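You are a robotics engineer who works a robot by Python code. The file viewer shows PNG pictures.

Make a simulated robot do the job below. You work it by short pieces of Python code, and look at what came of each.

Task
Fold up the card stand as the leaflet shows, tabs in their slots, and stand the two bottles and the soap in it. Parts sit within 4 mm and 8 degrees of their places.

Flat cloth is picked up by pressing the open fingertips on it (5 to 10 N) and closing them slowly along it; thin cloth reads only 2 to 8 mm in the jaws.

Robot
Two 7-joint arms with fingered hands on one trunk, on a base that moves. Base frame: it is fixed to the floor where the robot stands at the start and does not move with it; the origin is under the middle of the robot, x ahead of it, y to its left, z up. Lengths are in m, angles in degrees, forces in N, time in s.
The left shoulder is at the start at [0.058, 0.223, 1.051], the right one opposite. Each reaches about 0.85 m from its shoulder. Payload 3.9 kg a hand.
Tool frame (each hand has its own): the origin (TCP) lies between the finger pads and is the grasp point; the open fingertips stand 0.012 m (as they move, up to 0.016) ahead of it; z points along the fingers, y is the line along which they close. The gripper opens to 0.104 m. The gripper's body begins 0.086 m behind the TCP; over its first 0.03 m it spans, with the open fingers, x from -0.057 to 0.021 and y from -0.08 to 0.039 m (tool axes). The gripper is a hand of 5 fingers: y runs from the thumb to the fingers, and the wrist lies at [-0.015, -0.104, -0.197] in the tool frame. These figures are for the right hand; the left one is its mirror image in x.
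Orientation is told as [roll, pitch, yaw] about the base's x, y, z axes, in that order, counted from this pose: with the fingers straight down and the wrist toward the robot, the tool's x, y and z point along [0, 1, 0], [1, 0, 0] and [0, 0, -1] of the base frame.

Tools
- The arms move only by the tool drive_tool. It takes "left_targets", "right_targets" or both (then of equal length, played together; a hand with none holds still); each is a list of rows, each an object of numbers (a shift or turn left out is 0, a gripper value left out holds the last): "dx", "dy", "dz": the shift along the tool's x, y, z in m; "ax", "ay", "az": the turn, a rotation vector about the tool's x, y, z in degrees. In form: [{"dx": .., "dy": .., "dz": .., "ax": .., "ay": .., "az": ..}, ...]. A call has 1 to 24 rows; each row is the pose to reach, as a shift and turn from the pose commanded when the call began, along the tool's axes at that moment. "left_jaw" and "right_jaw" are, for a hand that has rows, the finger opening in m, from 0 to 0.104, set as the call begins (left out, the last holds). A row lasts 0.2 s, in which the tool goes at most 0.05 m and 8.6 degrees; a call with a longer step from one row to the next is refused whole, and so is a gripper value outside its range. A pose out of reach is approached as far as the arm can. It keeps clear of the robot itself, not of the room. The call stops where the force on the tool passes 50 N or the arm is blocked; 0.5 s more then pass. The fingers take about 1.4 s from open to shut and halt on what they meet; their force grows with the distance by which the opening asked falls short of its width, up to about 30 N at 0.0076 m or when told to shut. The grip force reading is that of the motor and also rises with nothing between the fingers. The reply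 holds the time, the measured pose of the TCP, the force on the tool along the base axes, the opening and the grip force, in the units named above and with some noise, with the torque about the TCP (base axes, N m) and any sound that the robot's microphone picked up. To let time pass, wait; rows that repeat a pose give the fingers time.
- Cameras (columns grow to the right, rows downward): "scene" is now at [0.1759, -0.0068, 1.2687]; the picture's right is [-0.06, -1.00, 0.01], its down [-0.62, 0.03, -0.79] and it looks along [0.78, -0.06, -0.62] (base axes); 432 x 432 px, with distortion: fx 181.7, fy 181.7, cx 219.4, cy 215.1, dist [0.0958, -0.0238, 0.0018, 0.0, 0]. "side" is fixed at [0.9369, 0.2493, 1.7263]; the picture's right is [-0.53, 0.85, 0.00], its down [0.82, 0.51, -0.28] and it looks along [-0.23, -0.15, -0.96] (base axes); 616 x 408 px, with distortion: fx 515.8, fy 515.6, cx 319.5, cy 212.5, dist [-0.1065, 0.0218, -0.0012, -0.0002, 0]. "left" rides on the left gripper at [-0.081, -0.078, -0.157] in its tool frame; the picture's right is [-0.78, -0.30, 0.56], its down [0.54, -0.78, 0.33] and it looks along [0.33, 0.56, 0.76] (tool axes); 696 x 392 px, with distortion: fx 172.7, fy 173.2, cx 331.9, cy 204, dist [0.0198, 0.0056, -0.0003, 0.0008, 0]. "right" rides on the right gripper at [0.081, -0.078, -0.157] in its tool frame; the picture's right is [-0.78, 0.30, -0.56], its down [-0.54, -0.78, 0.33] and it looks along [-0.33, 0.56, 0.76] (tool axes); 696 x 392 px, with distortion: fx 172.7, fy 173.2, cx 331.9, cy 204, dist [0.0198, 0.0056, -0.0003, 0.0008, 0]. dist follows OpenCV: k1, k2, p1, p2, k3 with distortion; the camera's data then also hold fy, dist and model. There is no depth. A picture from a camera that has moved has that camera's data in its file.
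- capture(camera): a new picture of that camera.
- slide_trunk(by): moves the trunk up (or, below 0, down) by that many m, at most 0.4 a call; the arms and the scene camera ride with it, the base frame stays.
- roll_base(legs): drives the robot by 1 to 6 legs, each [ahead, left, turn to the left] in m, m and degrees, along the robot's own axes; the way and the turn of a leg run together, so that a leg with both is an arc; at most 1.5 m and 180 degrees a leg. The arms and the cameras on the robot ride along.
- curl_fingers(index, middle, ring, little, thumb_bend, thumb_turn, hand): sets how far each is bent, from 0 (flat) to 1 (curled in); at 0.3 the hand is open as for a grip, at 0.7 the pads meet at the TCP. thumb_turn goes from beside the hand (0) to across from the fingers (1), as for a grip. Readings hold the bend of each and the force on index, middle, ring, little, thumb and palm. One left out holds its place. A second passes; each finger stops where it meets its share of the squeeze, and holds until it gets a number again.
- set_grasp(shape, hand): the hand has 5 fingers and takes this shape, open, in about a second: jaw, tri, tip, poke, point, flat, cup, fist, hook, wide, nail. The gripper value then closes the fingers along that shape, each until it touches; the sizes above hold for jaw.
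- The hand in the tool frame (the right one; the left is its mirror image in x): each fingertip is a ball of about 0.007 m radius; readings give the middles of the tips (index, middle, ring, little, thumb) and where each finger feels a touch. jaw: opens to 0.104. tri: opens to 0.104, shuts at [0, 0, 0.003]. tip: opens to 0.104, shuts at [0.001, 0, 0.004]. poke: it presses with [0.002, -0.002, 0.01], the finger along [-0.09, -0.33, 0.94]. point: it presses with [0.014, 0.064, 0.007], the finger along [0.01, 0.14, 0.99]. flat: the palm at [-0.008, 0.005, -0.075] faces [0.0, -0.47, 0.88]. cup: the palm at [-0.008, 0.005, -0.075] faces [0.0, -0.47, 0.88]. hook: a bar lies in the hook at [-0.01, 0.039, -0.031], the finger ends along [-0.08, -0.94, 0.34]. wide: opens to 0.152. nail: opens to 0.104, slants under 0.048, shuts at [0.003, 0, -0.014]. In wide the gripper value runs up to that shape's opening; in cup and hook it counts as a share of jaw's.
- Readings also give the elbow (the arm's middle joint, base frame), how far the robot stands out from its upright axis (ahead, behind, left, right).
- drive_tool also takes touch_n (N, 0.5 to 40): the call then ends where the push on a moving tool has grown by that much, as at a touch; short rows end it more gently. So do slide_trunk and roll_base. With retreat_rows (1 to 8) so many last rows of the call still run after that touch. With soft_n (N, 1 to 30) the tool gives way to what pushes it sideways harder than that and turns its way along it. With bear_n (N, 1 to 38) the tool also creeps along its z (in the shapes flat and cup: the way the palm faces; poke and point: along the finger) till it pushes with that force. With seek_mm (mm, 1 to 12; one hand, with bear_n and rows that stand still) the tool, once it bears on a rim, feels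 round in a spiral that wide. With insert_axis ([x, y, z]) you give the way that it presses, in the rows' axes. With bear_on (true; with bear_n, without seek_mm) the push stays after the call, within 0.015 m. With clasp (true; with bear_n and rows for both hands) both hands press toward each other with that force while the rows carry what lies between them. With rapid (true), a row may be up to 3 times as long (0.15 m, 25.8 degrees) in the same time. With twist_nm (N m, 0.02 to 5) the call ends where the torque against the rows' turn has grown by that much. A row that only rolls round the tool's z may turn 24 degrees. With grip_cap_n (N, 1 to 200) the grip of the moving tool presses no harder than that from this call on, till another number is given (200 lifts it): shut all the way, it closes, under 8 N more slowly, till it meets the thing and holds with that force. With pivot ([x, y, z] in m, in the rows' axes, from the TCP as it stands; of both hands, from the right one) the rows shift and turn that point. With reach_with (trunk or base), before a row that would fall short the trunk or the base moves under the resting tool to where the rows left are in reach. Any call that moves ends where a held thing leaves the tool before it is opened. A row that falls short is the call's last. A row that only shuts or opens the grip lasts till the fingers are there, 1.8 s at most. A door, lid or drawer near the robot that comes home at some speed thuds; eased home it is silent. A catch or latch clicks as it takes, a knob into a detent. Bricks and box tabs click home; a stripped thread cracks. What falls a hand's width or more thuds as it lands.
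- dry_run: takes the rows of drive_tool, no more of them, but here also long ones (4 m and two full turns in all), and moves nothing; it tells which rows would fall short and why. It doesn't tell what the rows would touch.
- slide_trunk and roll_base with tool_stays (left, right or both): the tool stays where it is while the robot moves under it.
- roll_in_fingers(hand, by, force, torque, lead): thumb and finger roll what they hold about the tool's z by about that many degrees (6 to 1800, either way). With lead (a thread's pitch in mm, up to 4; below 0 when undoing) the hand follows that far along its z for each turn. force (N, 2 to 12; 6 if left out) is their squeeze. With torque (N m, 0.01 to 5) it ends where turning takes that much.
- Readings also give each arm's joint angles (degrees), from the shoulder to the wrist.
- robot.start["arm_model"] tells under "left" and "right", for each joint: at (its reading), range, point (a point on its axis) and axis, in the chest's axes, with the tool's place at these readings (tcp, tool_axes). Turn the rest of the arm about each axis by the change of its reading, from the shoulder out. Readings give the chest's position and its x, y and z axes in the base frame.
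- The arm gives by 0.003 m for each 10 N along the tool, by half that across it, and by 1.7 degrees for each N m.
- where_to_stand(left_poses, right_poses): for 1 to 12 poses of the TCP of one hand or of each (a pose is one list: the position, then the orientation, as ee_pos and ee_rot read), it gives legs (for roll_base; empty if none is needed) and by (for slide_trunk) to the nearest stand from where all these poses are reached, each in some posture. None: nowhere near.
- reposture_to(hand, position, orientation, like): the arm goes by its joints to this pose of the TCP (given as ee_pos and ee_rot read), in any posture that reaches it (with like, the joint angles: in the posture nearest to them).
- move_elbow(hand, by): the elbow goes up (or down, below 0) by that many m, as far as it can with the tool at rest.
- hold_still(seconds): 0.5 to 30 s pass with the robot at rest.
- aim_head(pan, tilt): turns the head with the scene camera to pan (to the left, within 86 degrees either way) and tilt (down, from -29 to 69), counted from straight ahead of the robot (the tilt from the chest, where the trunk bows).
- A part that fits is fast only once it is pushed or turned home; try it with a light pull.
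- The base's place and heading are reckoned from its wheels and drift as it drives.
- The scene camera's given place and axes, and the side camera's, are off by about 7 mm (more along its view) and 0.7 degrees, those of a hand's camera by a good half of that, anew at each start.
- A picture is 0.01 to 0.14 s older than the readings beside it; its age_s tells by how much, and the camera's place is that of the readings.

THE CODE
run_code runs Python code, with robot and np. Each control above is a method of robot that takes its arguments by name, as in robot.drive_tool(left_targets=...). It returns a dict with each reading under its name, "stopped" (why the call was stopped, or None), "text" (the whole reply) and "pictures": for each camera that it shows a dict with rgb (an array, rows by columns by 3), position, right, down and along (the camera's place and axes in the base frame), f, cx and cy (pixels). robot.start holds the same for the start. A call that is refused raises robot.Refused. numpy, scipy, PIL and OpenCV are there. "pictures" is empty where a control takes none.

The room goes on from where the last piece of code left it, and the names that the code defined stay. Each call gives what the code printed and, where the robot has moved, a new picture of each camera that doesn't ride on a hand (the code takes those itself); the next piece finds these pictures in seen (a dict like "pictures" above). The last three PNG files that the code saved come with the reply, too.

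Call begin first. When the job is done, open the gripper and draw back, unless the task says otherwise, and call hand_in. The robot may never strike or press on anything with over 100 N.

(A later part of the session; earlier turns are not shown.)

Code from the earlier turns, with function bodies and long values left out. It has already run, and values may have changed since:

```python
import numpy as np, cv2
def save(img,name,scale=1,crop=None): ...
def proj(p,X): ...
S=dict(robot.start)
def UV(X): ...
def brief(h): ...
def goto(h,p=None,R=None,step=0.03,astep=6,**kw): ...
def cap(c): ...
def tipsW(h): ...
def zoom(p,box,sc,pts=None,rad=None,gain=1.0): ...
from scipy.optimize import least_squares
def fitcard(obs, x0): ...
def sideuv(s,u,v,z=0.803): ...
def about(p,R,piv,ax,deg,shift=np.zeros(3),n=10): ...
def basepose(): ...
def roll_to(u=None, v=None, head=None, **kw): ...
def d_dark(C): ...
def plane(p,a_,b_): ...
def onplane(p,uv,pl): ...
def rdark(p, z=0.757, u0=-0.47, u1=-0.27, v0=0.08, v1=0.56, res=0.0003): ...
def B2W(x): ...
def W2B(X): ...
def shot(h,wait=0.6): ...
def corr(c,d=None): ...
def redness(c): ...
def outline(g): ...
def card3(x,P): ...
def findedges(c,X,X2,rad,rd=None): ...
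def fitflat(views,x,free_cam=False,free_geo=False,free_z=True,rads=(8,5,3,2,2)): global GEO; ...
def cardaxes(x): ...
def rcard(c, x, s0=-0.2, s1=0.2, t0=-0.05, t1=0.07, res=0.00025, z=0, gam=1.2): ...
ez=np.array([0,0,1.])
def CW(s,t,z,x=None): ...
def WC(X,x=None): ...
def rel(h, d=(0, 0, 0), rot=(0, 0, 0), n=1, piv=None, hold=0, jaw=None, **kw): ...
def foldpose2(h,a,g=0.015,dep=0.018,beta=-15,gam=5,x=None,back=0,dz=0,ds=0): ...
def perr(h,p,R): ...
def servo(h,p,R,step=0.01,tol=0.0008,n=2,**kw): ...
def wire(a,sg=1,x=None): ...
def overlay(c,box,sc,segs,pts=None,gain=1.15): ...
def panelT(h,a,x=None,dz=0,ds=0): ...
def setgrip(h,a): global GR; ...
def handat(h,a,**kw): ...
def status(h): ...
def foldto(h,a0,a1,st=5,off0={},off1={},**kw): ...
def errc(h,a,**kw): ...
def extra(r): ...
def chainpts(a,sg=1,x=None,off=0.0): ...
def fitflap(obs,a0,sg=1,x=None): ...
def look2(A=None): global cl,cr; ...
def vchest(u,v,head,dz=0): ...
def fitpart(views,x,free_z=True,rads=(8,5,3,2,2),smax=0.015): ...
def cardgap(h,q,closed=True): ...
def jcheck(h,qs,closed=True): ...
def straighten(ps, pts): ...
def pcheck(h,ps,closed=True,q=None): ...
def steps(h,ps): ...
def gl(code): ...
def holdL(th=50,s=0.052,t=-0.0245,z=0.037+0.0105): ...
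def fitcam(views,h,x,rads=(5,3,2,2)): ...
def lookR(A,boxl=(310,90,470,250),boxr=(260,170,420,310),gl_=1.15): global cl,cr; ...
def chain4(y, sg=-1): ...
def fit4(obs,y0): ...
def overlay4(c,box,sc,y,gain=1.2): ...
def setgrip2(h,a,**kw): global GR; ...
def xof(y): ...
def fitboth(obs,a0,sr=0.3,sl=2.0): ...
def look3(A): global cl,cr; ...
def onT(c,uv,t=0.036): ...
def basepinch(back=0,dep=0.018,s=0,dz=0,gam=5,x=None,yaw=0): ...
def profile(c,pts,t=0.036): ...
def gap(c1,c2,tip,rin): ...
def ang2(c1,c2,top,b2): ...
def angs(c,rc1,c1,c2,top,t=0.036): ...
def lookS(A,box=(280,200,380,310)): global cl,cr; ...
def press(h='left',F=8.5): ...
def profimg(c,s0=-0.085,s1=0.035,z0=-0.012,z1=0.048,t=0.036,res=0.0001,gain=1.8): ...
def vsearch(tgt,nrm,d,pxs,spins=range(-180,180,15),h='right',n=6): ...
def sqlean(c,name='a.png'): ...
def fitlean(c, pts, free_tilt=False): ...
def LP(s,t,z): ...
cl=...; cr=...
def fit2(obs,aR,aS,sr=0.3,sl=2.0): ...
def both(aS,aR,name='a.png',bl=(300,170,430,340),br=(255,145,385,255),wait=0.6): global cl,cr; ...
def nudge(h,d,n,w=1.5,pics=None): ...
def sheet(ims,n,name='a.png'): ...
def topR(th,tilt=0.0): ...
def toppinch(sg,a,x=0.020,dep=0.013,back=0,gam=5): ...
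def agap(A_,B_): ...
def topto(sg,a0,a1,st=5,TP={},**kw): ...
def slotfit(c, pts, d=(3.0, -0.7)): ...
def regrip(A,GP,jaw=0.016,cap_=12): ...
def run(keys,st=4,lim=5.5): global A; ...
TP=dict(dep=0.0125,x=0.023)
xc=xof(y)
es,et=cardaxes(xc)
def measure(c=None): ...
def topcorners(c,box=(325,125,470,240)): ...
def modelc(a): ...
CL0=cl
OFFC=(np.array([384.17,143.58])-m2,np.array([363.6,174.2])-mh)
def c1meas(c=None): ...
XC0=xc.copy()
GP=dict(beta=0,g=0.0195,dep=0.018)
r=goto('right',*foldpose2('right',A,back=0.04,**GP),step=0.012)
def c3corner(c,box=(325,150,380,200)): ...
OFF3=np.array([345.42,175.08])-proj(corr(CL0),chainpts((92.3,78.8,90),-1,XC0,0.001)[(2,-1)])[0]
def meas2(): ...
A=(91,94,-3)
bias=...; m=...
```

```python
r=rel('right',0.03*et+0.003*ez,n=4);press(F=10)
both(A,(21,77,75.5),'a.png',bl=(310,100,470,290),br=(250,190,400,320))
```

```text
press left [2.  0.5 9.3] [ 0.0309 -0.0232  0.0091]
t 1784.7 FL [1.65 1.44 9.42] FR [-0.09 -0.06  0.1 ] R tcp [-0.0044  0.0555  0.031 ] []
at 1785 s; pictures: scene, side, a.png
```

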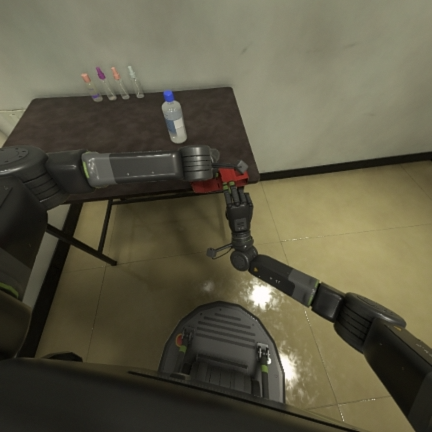

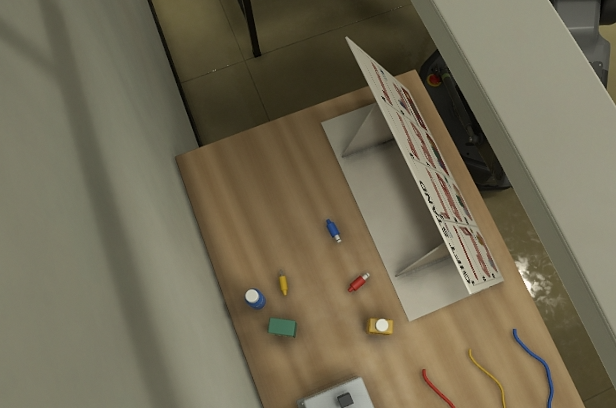

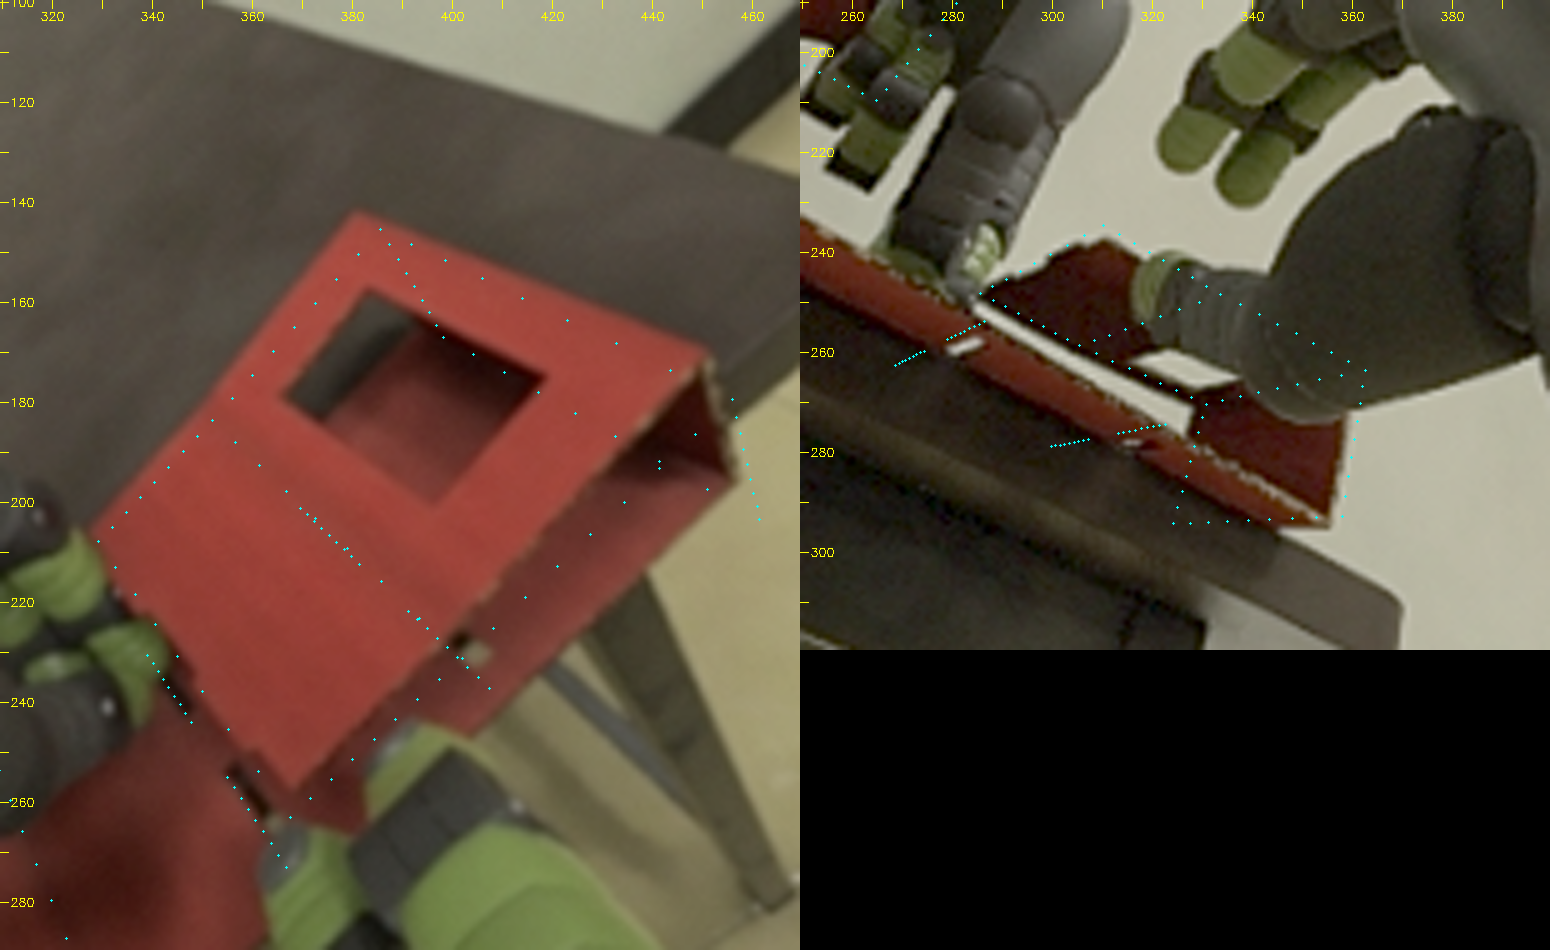

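```python
obs=[(cl,-1,(0,1),(457.5,196),0),(cl,-1,(1,1),(451.3,169),1),(cl,-1,(1,-1),(381,141.3),1),(cl,-1,(3,1),(368,258),1),(cl,-1,(3,-1),(327,205.5),1),
(cr,-1,(0,1),(355.7,294.5),0),(cr,-1,(1,-1),(328.3,270),0),(cr,-1,(3,1),(311,237.3),0),(cr,-1,(3,-1),(286,250),0)]
y=fit2(obs,(21,77,75),(91,94,-3))
xold=XC0.copy();xc=xof(y);xc[2]+=y[13];es,et=cardaxes(xc);print(UV(xc[:3]))
# tracker: keep the pixel offsets of both corners relative to each other, re-zero on the c2 corner at c1=91.2
def c2corner(c):
    x0,y0,x1,y1=(360,125,420,175)
    im=cv2.resize(c['rgb'][y0:y1,x0:x1],None,fx=4,fy=4,interpolation=cv2.INTER_CUBIC).astype(float);red=im[...,0]-(im[...,1]+im[...,2])/2
    ys,xs=np.nonzero(red>0.55*np.percentile(red,97));P=np.c_[(xs+.5)/4-.5+x0,(ys+.5)/4-.5+y0];v=P@np.array([-0.15,-1]);return P[v>v.max()-0.4].mean(0)
CL0=cl;XC0=xc.copy();onew=c2corner(cl)-proj(corr(CL0),chainpts((91.2,85,90),-1,XC0,0.001)[(1,-1)])[0];print(onew,OFFC[0],OFF3)
OFF3=OFF3+(onew-OFFC[0]);OFFC=(onew,OFFC[1]);print(c1meas(cl))
A=(91,93.5,-3)
ok=regrip(A,GP,jaw=0.009)
if ok:
    print('c1',c1meas());bias=np.zeros(2)
    for tgt in[(89,91,20),(88,90,42),(87,88,60),(86,86.5,74),(86,86,86)]:
        cmd=(round(tgt[0]+bias[0],1),round(tgt[1]+bias[1],1),tgt[2])
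        ok=run([A,cmd],st=5);m,e1,e2=meas2();print('    meas',m,e1,e2)
        if tgt[2]>=55 and e2<2:bias+=np.clip(0.7*(np.array(tgt[:2])-m),-4,4)
        else:d_=np.clip(0.7*(tgt[0]-m[0]),-4,4);bias+=[d_,-d_]
        if not ok:break
    print(bias)
both(A,(21,77,75.5),'a.png',bl=(310,100,470,290),br=(260,180,400,300))
```

```text
pose [-0.002  -0.0028  2.4273] dz 0.0003 square [91.5 96.3 -7.8] round [21. 77. 75.] px [-0.1  0.1 -1.  -0.3]
[-0.5 -0.2  0.2  0.5  0.1  0.  -0.  -0.8  0.4  0.5  0.9 -0.6  0.4  0.7  0.3  0.  -1.2 -0.7]
[-0.3706  0.3329  0.761 ]
[-1.1809  1.195 ] [-2.2495 -1.6923] [-0.664  -2.9101]
(91.2, 0.0)
servo right [0.002  0.2316]
[]
grip [ 0.0207 -0.0217  0.0004]
[[0.0286, -0.0179, -0.0068], [0.0109, -0.0194, -0.0069], [0.0214, -0.0187, 0.0051]]
c1 (90.8, 0.0)
(np.float64(89.0), np.float64(91.0), 20) err [-0.0009  0.001  -0.0013] FR [ 0.2 -1.7  0.1] FL [1.4 1.3 9.2] [  47.   15.  -81.   72. -118.  -63.  130.] []
    meas [88.6 96.7] 0.0 18.0
(np.float64(88.3), np.float64(89.7), 42) err [ 0.0006 -0.0005  0.0028] FR [-0.1  1.5 -0.1] FL [1.2 0.2 8.7] [  52.   22.  -84.   77. -122.  -52.  121.] []
    meas [90.8 83.9] 0.2 1.0
(np.float64(85.3), np.float64(89.7), 60) err [ 0.0003  0.     -0.0013] FR [ 0.3 -0.   0. ] FL [1.4 0.3 9. ] [  55.   26.  -86.   82. -124.  -43.  113.] []
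    meas [86.6 86.3] 0.2 0.3
(np.float64(84.6), np.float64(89.4), 74) err [ 0.0008 -0.0006  0.0002] FR [-0.2 -0.4  0.2] FL [1.2 0.7 9.3] [  58.   29.  -86.   86. -125.  -32.  106.] []
    meas [87.1 83.2] 0.2 0.3
(np.float64(83.8), np.float64(91.2), 86) err [-0.0012  0.0011  0.    ] FR [ 0.1 -1.2  0.2] FL [1.1 0.8 9.1] [  62.   32.  -87.   90. -127.  -23.  100.] []
    meas [84.7 86.4] 0.0 0.5
[-1.26  4.9 ]
t 1805.1 FL [1.23 0.85 9.17] FR [ 0.04 -1.55 -0.16] R tcp [-0.0263  0.0229  0.0182] []
at 1805 s; pictures: scene, side, a.png
```

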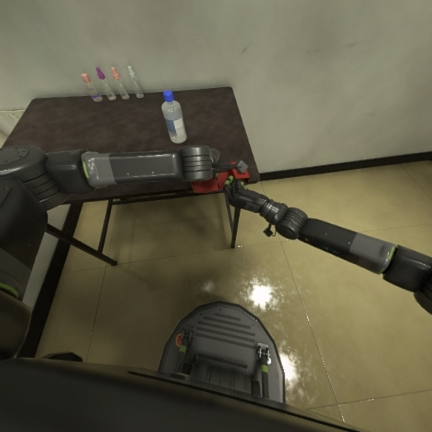

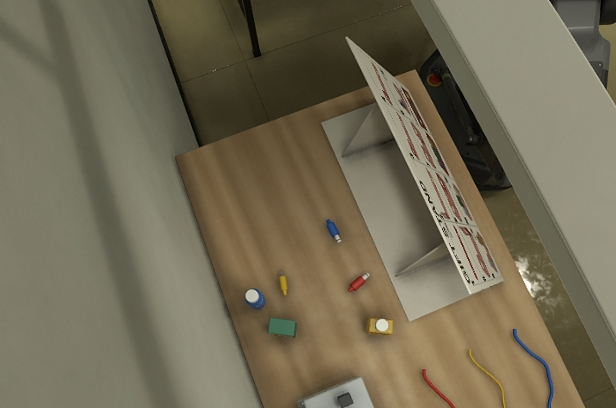

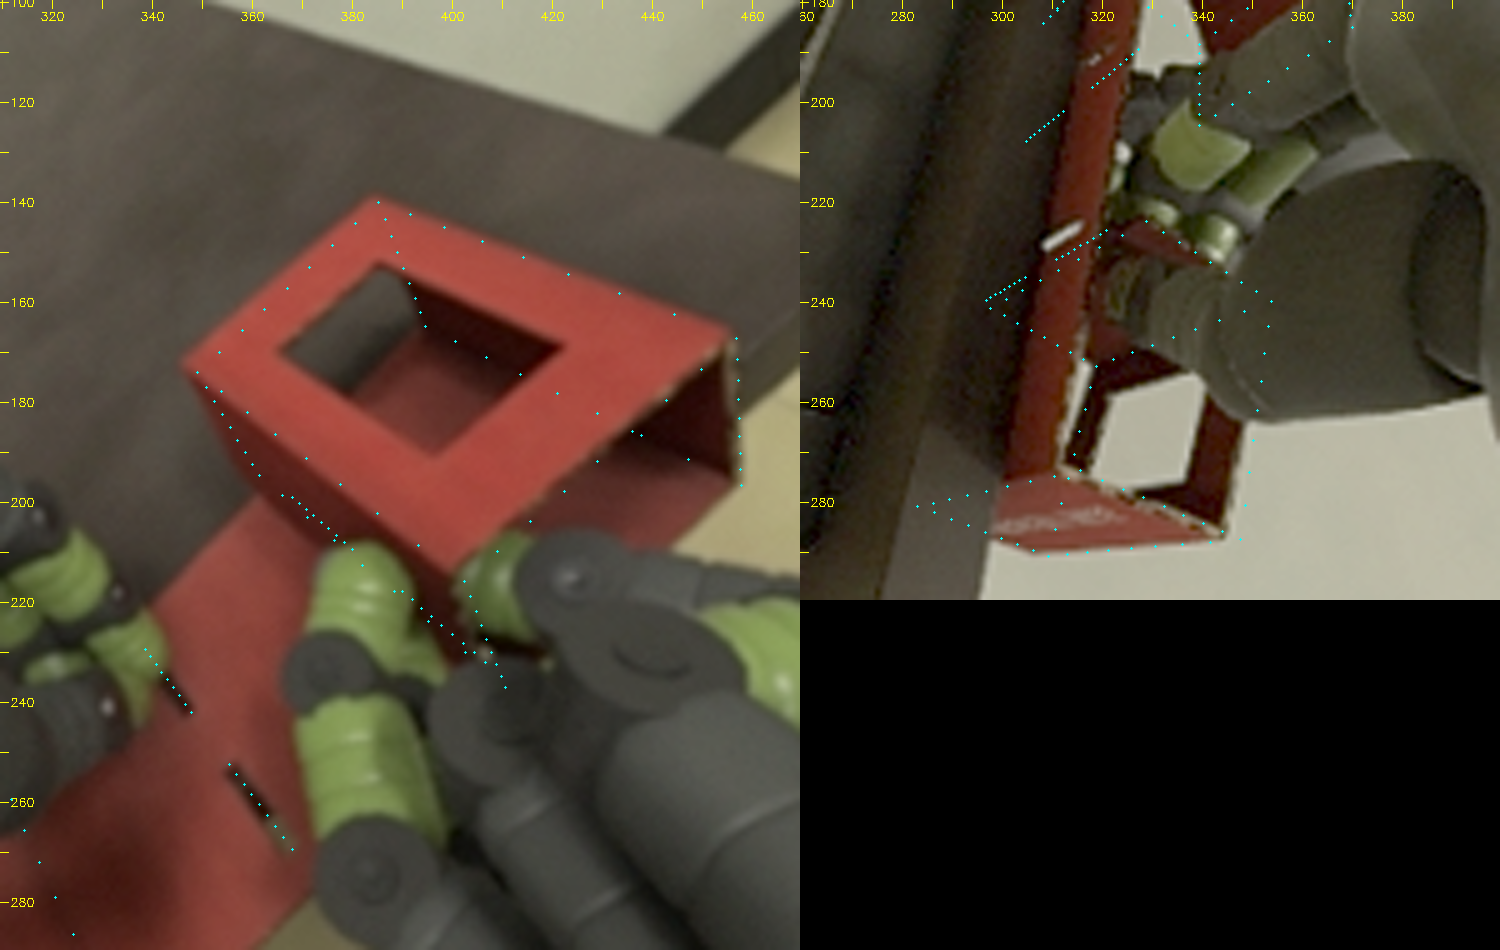

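```python
bias=np.array([-1.6,4.3])
for tgt in[(85.5,85.5,97),(85.5,85.5,107),(85.5,85.5,115),(85.5,85.5,123)]:
    cmd=(round(tgt[0]+bias[0],1),round(tgt[1]+bias[1],1),tgt[2])
    ok=run([A,cmd],st=4,lim=6.5);m,e1,e2=meas2();print('    meas',m,e1,e2)
    if e2<2:bias+=np.clip(0.6*(np.array(tgt[:2])-m),-3,3)
    if not ok:break
print(bias,S['right_finger forces'],S.get('right_touch'))
both((*m,A[2]+A[0]+A[1]-m.sum()),(21,77,75.5),'a.png',bl=(310,100,470,290),br=(260,180,400,300))
```

```text
(np.float64(83.9), np.float64(89.8), 97) err [-0.0004  0.0003  0.0014] FR [0.2 0.8 0. ] FL [0.9 0.6 9.1] [  62.   33.  -85.   93. -127.  -13.   93.] []
    meas [86.8 82.7] 0.2 0.7
(np.float64(83.1), np.float64(91.5), 107) err [ 0.0012 -0.0017 -0.0015] FR [-0.9  2.   3.5] FL [ 1.5 -0.1  9.2] [  62.   34.  -82.   96. -128.   -2.   87.] []
    meas [88.6 82.7] 0.3 0.9
(np.float64(81.3), np.float64(93.2), 115) err [-0.0001 -0.0002  0.0001] FR [ 1.8 -1.4  2.6] FL [0.5 0.5 9. ] [  62.   34.  -79.   98. -130.    7.   84.] []
    meas [86.3 83.6] 0.4 0.8
(np.float64(80.8), np.float64(94.3), 123) err [ 0.0008 -0.0007 -0.0002] FR [ 2.2 -1.   4.4] FL [0.4 0.3 8.9] [  63.   34.  -78.  101. -138.   15.   86.] []
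    meas [86.9 83. ] 0.2 0.8
[-5.56 10.3 ] [12.1, 4.2, 0.0, 0.1, 12.4, 0.1] [[0.009, 0.002, 0.0041], [-0.0087, 0.0009, 0.0026], None, None, [-0.0013, -0.0009, 0.0032]]
t 1814.3 FL [0.09 0.35 8.95] FR [ 2.2  -1.4   3.97] R tcp [-0.0392  0.0211  0.0201] []
at 1814 s; pictures: scene, side, a.png
```

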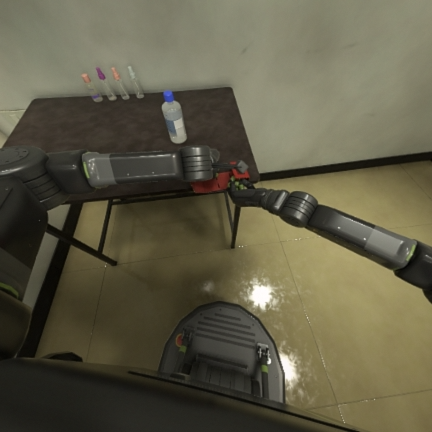

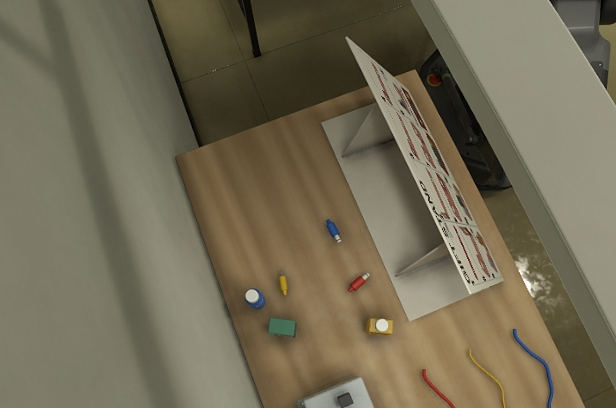

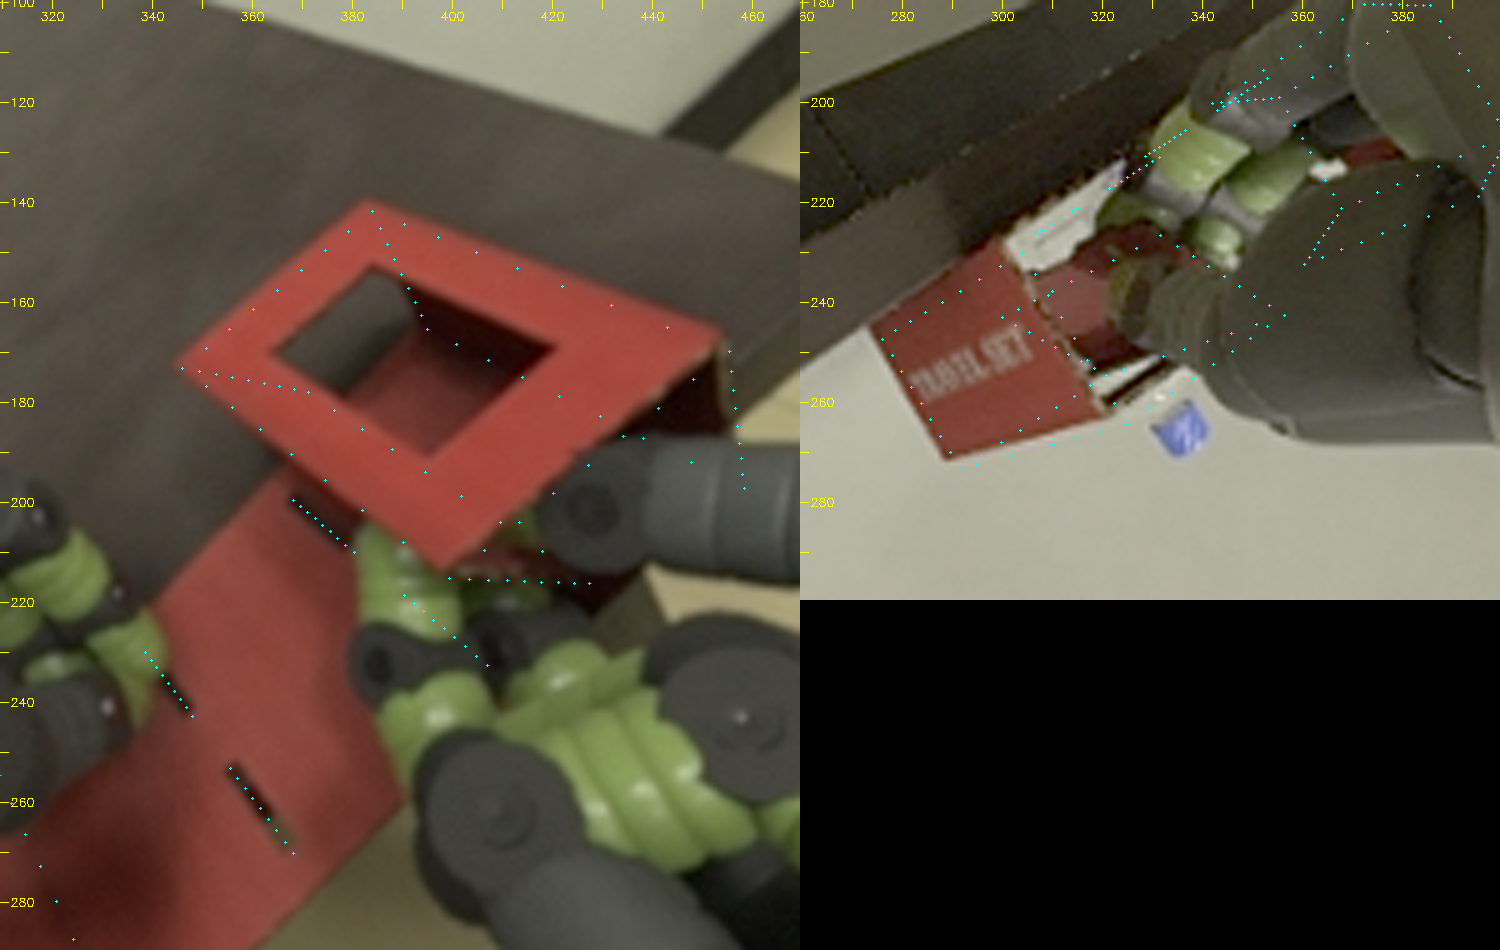

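```python
for cmd in[(83.5,91.5,112),(85.5,89.5,103),(87,88,96)]:
    ok=run([A,cmd],st=4,lim=7.5);m,e1,e2=meas2();print('    meas',m,e1,e2)
    if not ok:break
r=rel('right',(0,0,0),n=1,hold=3,jaw=0.012);extra(r)
r=rel('right',0.04*et+0.002*ez,n=4);extra(r)
both((90,89,90),(21,77,75.5),'a.png',bl=(310,100,470,290),br=(260,180,400,300),wait=2);print(meas2())
```

```text
(83.5, 91.5, 112) err [-0.0019  0.0012 -0.0001] FR [-1.3 -0.9  2.9] FL [0.9 0.2 8.8] [  63.   34.  -81.   98. -131.    3.   87.] []
    meas [86.6 84.3] 0.1 0.6
(85.5, 89.5, 103) err [ 0.0006 -0.0001 -0.0011] FR [ 0.   0.2 -0.1] FL [ 0.4 -0.   8.6] [  62.   33.  -82.   95. -128.   -6.   89.] []
    meas [91.9 79.5] 0.0 0.8
(87, 88, 96) err [-0.001   0.0003  0.0011] FR [-0.3 -0.9  0.1] FL [0.4 0.4 9.2] [  62.   33.  -85.   94. -126.  -13.   92.] []
    meas [91.1 78.5] 0.0 0.7
[]
[]
t 1825.2 FL [0.82 0.29 9.01] FR [0.11 0.13 0.11] R tcp [-0.0279  0.0634  0.0225] []
(array([90.3, 83.2]), 0.1, 0.7)
at 1825 s; pictures: scene, side, a.png
```

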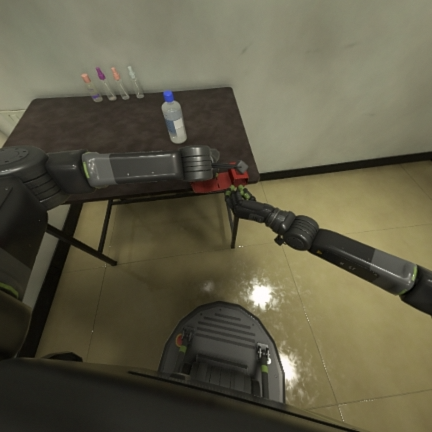

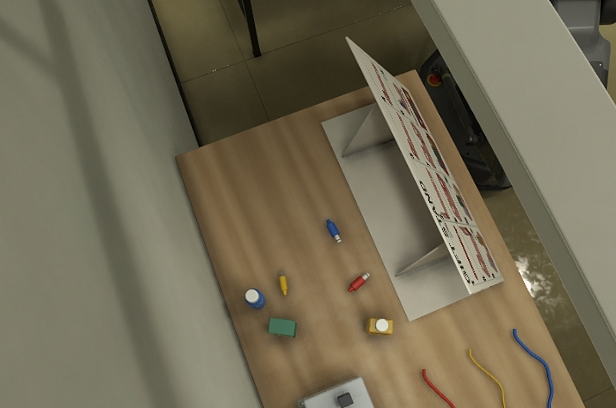

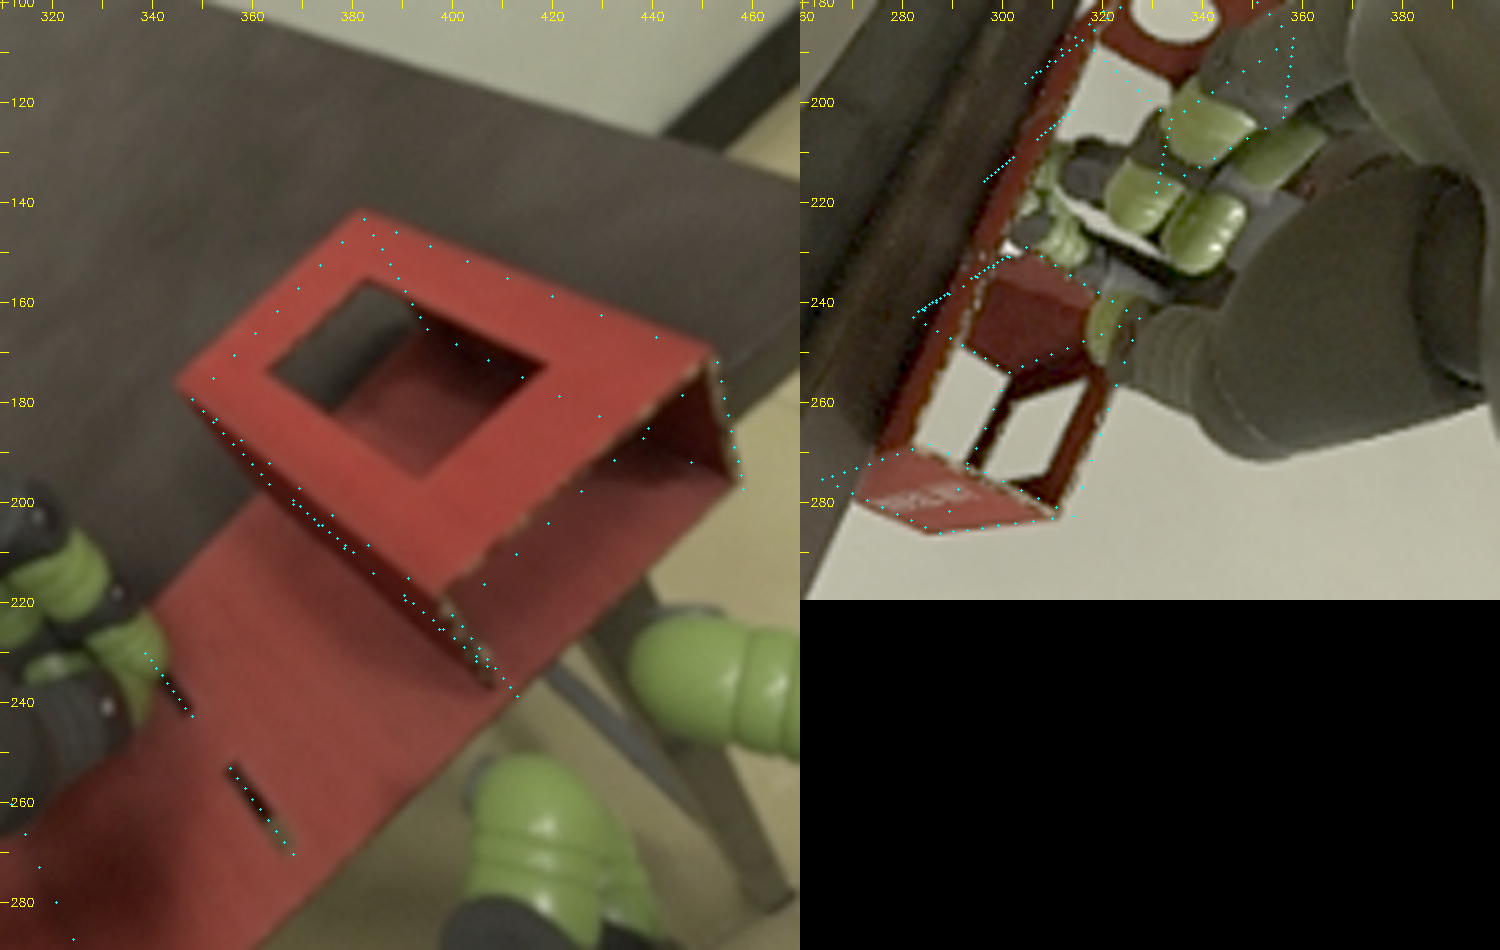

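```python
def wallseq(tgts,bias,st=5,gain=0.7,lim=6.5,c2fb=True):
    global A
    for tgt in tgts:
        cmd=(round(float(tgt[0]+bias[0]),1),round(float(tgt[1]+bias[1]),1),tgt[2])
        ok=run([A,cmd],st=st,lim=lim);m,e1,e2=meas2();print('    meas',m,e1,e2)
        if c2fb and tgt[2]>=38 and e2<1.6:bias+=np.clip(gain*(np.array(tgt[:2])-m),-3.5,3.5)
        elif e1<1.5:d_=np.clip(gain*(tgt[0]-m[0]),-3.5,3.5);bias+=[d_,-d_]
        if not ok:return False
    return True
def release(dz=0.002,jaw=0.012,back=0.04):
    r=rel('right',(0,0,0),n=1,hold=3,jaw=jaw);extra(r);r=rel('right',back*et+dz*ez,n=4);extra(r)
A=(90.3,83.2,90);GP=dict(beta=0,g=0.016,dep=0.016)
xc[:3]+=0.001*es-0.001*ez
if regrip(A,GP,jaw=0.012):
    print(meas2());bias=np.zeros(2)
    ok=wallseq([(92,78,70),(92,76,50),(92,75,30),(92,74,12),(92,74,0),(91,74,14)],bias,c2fb=False)
    release(jaw=0.014)
    A=(90,78,20);r=goto('right',*toppinch(-1,A,back=0.035,**TP),step=0.012)
both(A,(21,77,75.5),'a.png',bl=(310,100,470,290),br=(240,190,400,330));print(c1meas(cl))
```

```text
servo right [0.0016 0.4885]
[]
grip [ 0.0154 -0.0228  0.0018]
[[0.0234, -0.0196, -0.0058], [0.0061, -0.0204, -0.0054], [0.0158, -0.0189, 0.0072]]
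(array([93.6, 80.7]), 0.3, 0.4)
(92.0, 78.0, 70) err [ 0.0014 -0.001  -0.0002] FR [-0.3 -0.8  0. ] FL [0.1 0.5 8.9] [  58.   28.  -87.   85. -124.  -38.  110.] []
    meas [96.6 74.7] 0.1 0.4
(88.8, 79.2, 50) err [ 0.0006 -0.0004  0.0003] FR [-0.3 -1.9  0.1] FL [0.2 1.  9. ] [  53.   22.  -85.   79. -120.  -53.  121.] []
    meas [91.7 78.8] 0.3 0.6
(89.0, 78.0, 30) err [-0.0007  0.0005 -0.0009] FR [-0.3 -1.7  0.2] FL [-0.2  1.4  9. ] [  48.   16.  -82.   74. -115.  -64.  131.] []
    meas [89.4 92.4] 1.0 18.1
(90.8, 75.2, 12) err [-0.0007  0.0002 -0.001 ] FR [-2.4  1.3 -0.6] FL [1.2 0.4 8.8] [  44.   11.  -78.   72. -110.  -70.  139.] []
    meas [91.1 83.7] 1.4 20.5
(91.4, 74.6, 0) err [0.0002 0.0006 0.0002] FR [-1.6  0.1 -0.2] FL [0.7 0.6 9. ] [  42.    8.  -75.   72. -106.  -74.  144.] []
    meas [91.8 78.5] 1.9 18.5
(90.4, 74.6, 14) err [0.0005 0.0014 0.0008] FR [-1.2  1.7 -0.2] FL [0.7 0.6 9.3] [  44.   11.  -78.   72. -110.  -70.  139.] []
    meas [90.5 83.3] 1.8 20.3
[]
[]
t 1851.5 FL [0.7  0.59 9.22] FR [0.13 0.29 0.17] R tcp [-0.0475  0.0605  0.0381] []
(88.0, 1.7)
at 1852 s; pictures: scene, side, a.png
```

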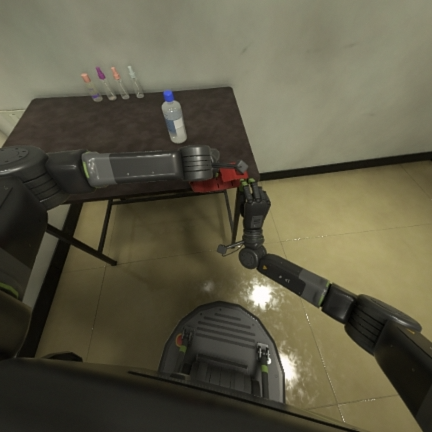

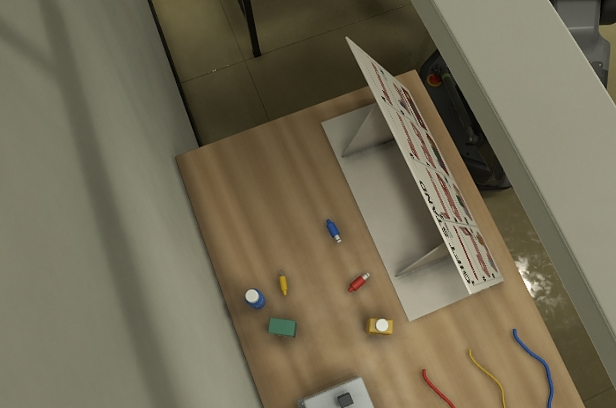

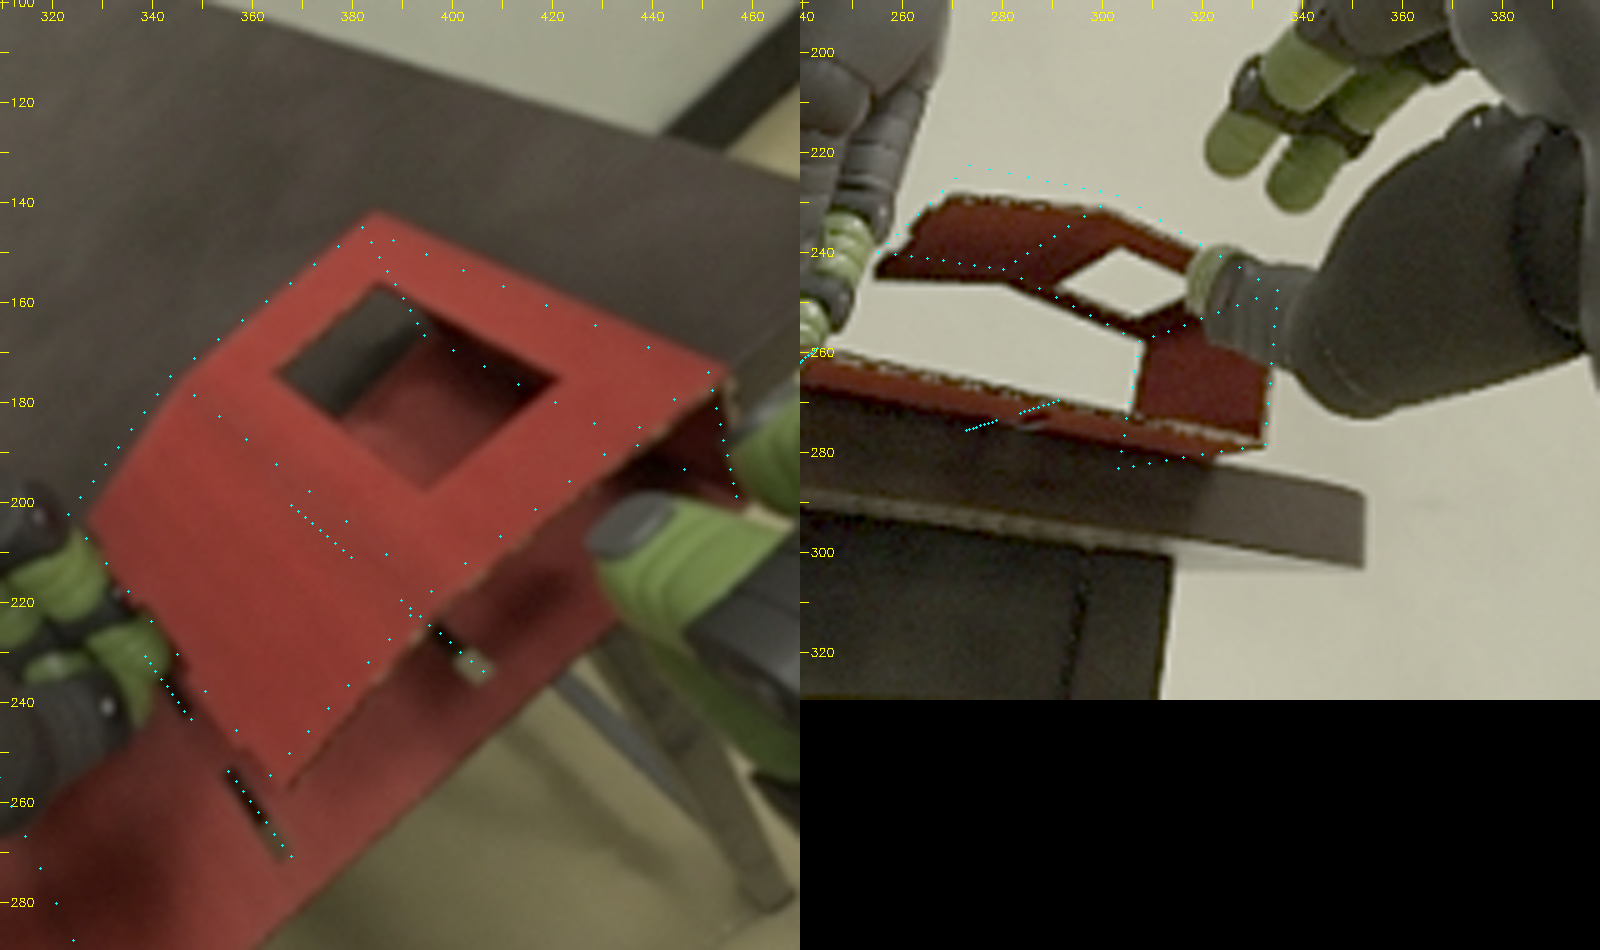

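```python
import inspect
print(xc,UV(xc[:3]) if len(xc)>=3 else None)
brief('left');brief('right')
```

```text
[-0.4856 -0.108   0.76    5.6993] [-0.3705  0.3319  0.76  ]
left t 1851.5 UV [-0.3905  0.3005  0.7697] rot [-0.2, -8.7, -140.7] F [2.0, -0.2, 8.9] w 0.0 ff 8.1 [0.0, 0.1, 0.1, 0.0, 0.0, 0.0] q [84.2, 36.3, -89.0, 105.4, 30.5, -75.4, 82.2] elb [-0.2449 -0.0515  0.9739] stop None
right t 1851.5 UV [-0.3119  0.3817  0.7981] rot [114.1, -77.1, 122.1] F [0.5, -1.0, 0.8] w 0.0136 ff 0.0 [0.0, 0.0, 0.0, 0.0, 0.0, 0.0] q [39.3, 16.5, -76.2, 79.2, -108.0, -74.7, 144.0] elb [0.0909 0.5743 0.7754] stop None
at 1852 s; pictures: none, as the robot has not moved
```

```python
both((89,81,20),(21,77,75),bl=(310,120,480,300),br=(235,190,375,310))
save(zoom(cl,(300,110,480,300),6,gain=1.3),'b.png')
save(zoom(cr,(230,170,400,310),7,gain=1.9),'c.png')
```

```text
t 1852.1 FL [0.61 0.81 9.25] FR [-0.08 -0.02  0.19] R tcp [-0.0474  0.0604  0.0381] []
at 1852 s; pictures: scene, side, a.png, b.png, c.png
```

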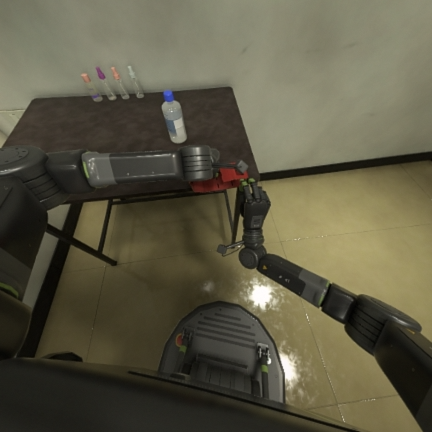

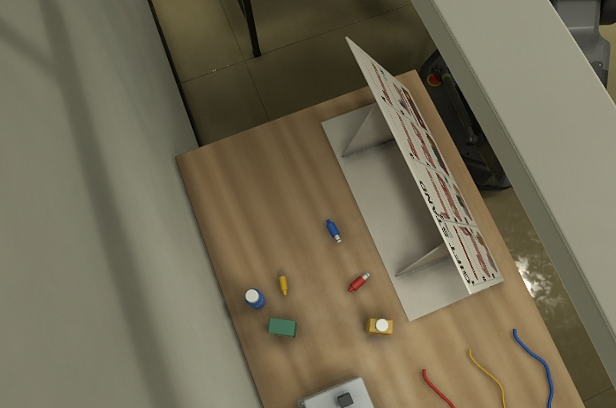

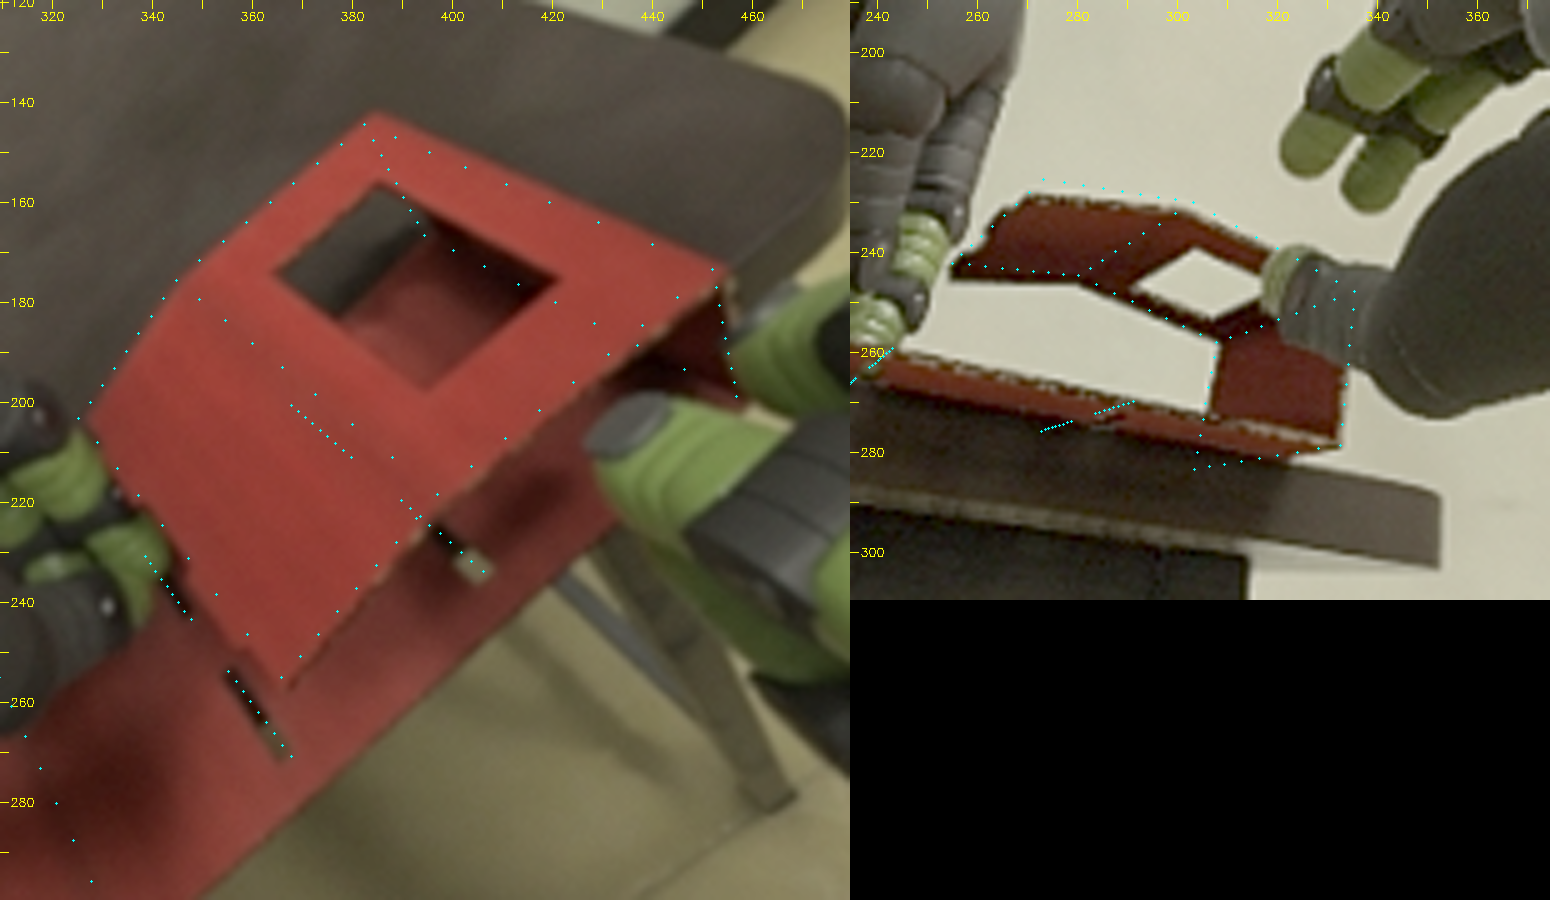

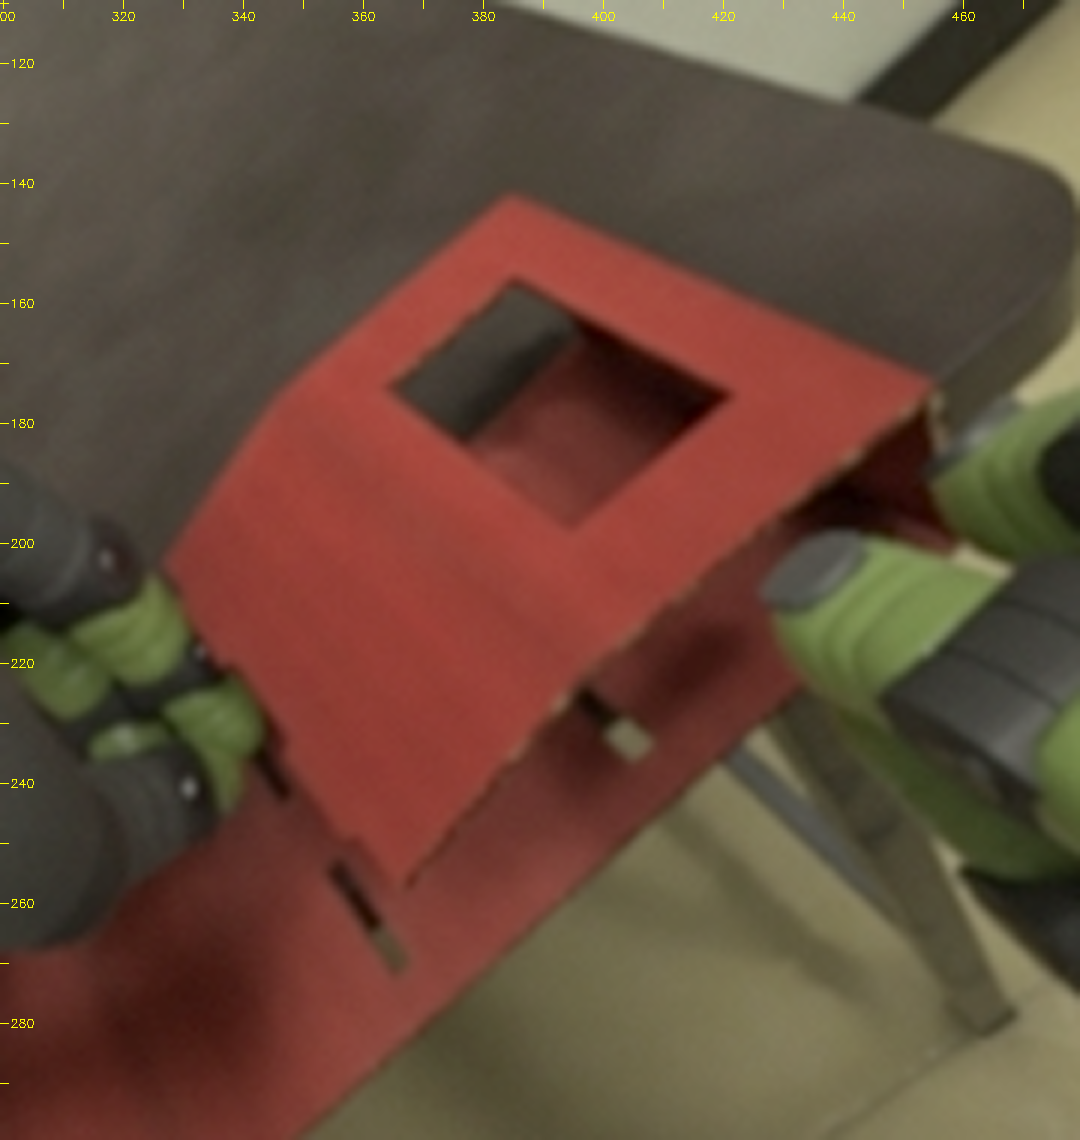

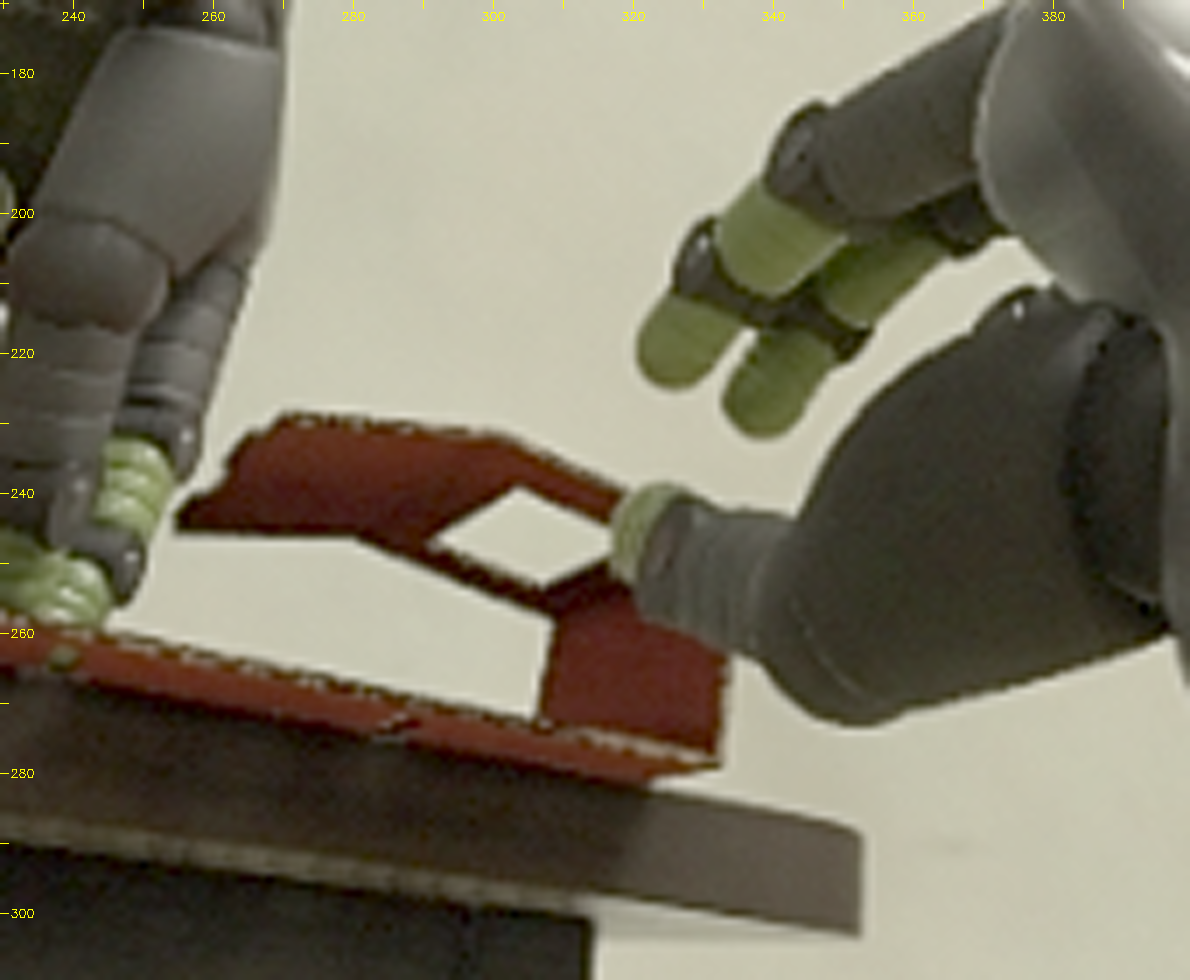

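```python
obs=[(cl,-1,(1,1),(455,172.5),1),(cl,-1,(1,-1),(385,141.3),1),(cl,-1,(3,1),(367.5,257.5),1),(cl,-1,(3,-1),(326.5,203),1),(cl,-1,(2,-1),(347,174.5),1),(cl,-1,(0,1),(459,201),0),
(cr,-1,(0,1),(332.5,278.5),0),(cr,-1,(1,-1),(308,257.5),0),(cr,-1,(2,1),(301,231.3),1),(cr,-1,(3,1),(269.5,228.5),1),(cr,-1,(2,-1),(280,246.2),0),(cr,-1,(3,-1),(255,245.3),0)]
y=fit2(obs,(21,77,75),(89,81,20))
xt=xof(y)
for (t_,px) in((0.0285,(404.5,234)),):
    print(proj(corr(cl),CW(-0.024,0.0285,0,xt))+y[11:13],proj(corr(cl),CW(0.024,0.0285,0,xt))+y[11:13],proj(corr(cl),CW(0.024,0.0075,0,xt))+y[11:13])
```

```text
pose [ 0.0011  0.0011 -1.6657] dz -0.0001 square [88.5 85.3 19.1] round [21. 77. 75.] px [-0.1  0.1 -0.2 -2.5]
[ 0.4  0.6  0.1  0.1 -0.7 -0.6  1.2  0.  -0.4  0.8 -0.5 -0.7  0.1 -0.4  0.8  0.4  0.5 -0.5  0.7 -0.5 -0.2  0.3 -1.1  0.4]
[[405.8719 234.1855]] [[366.3142 270.2418]] [[354.4197 252.6036]]
at 1852 s; pictures: none, as the robot has not moved
```

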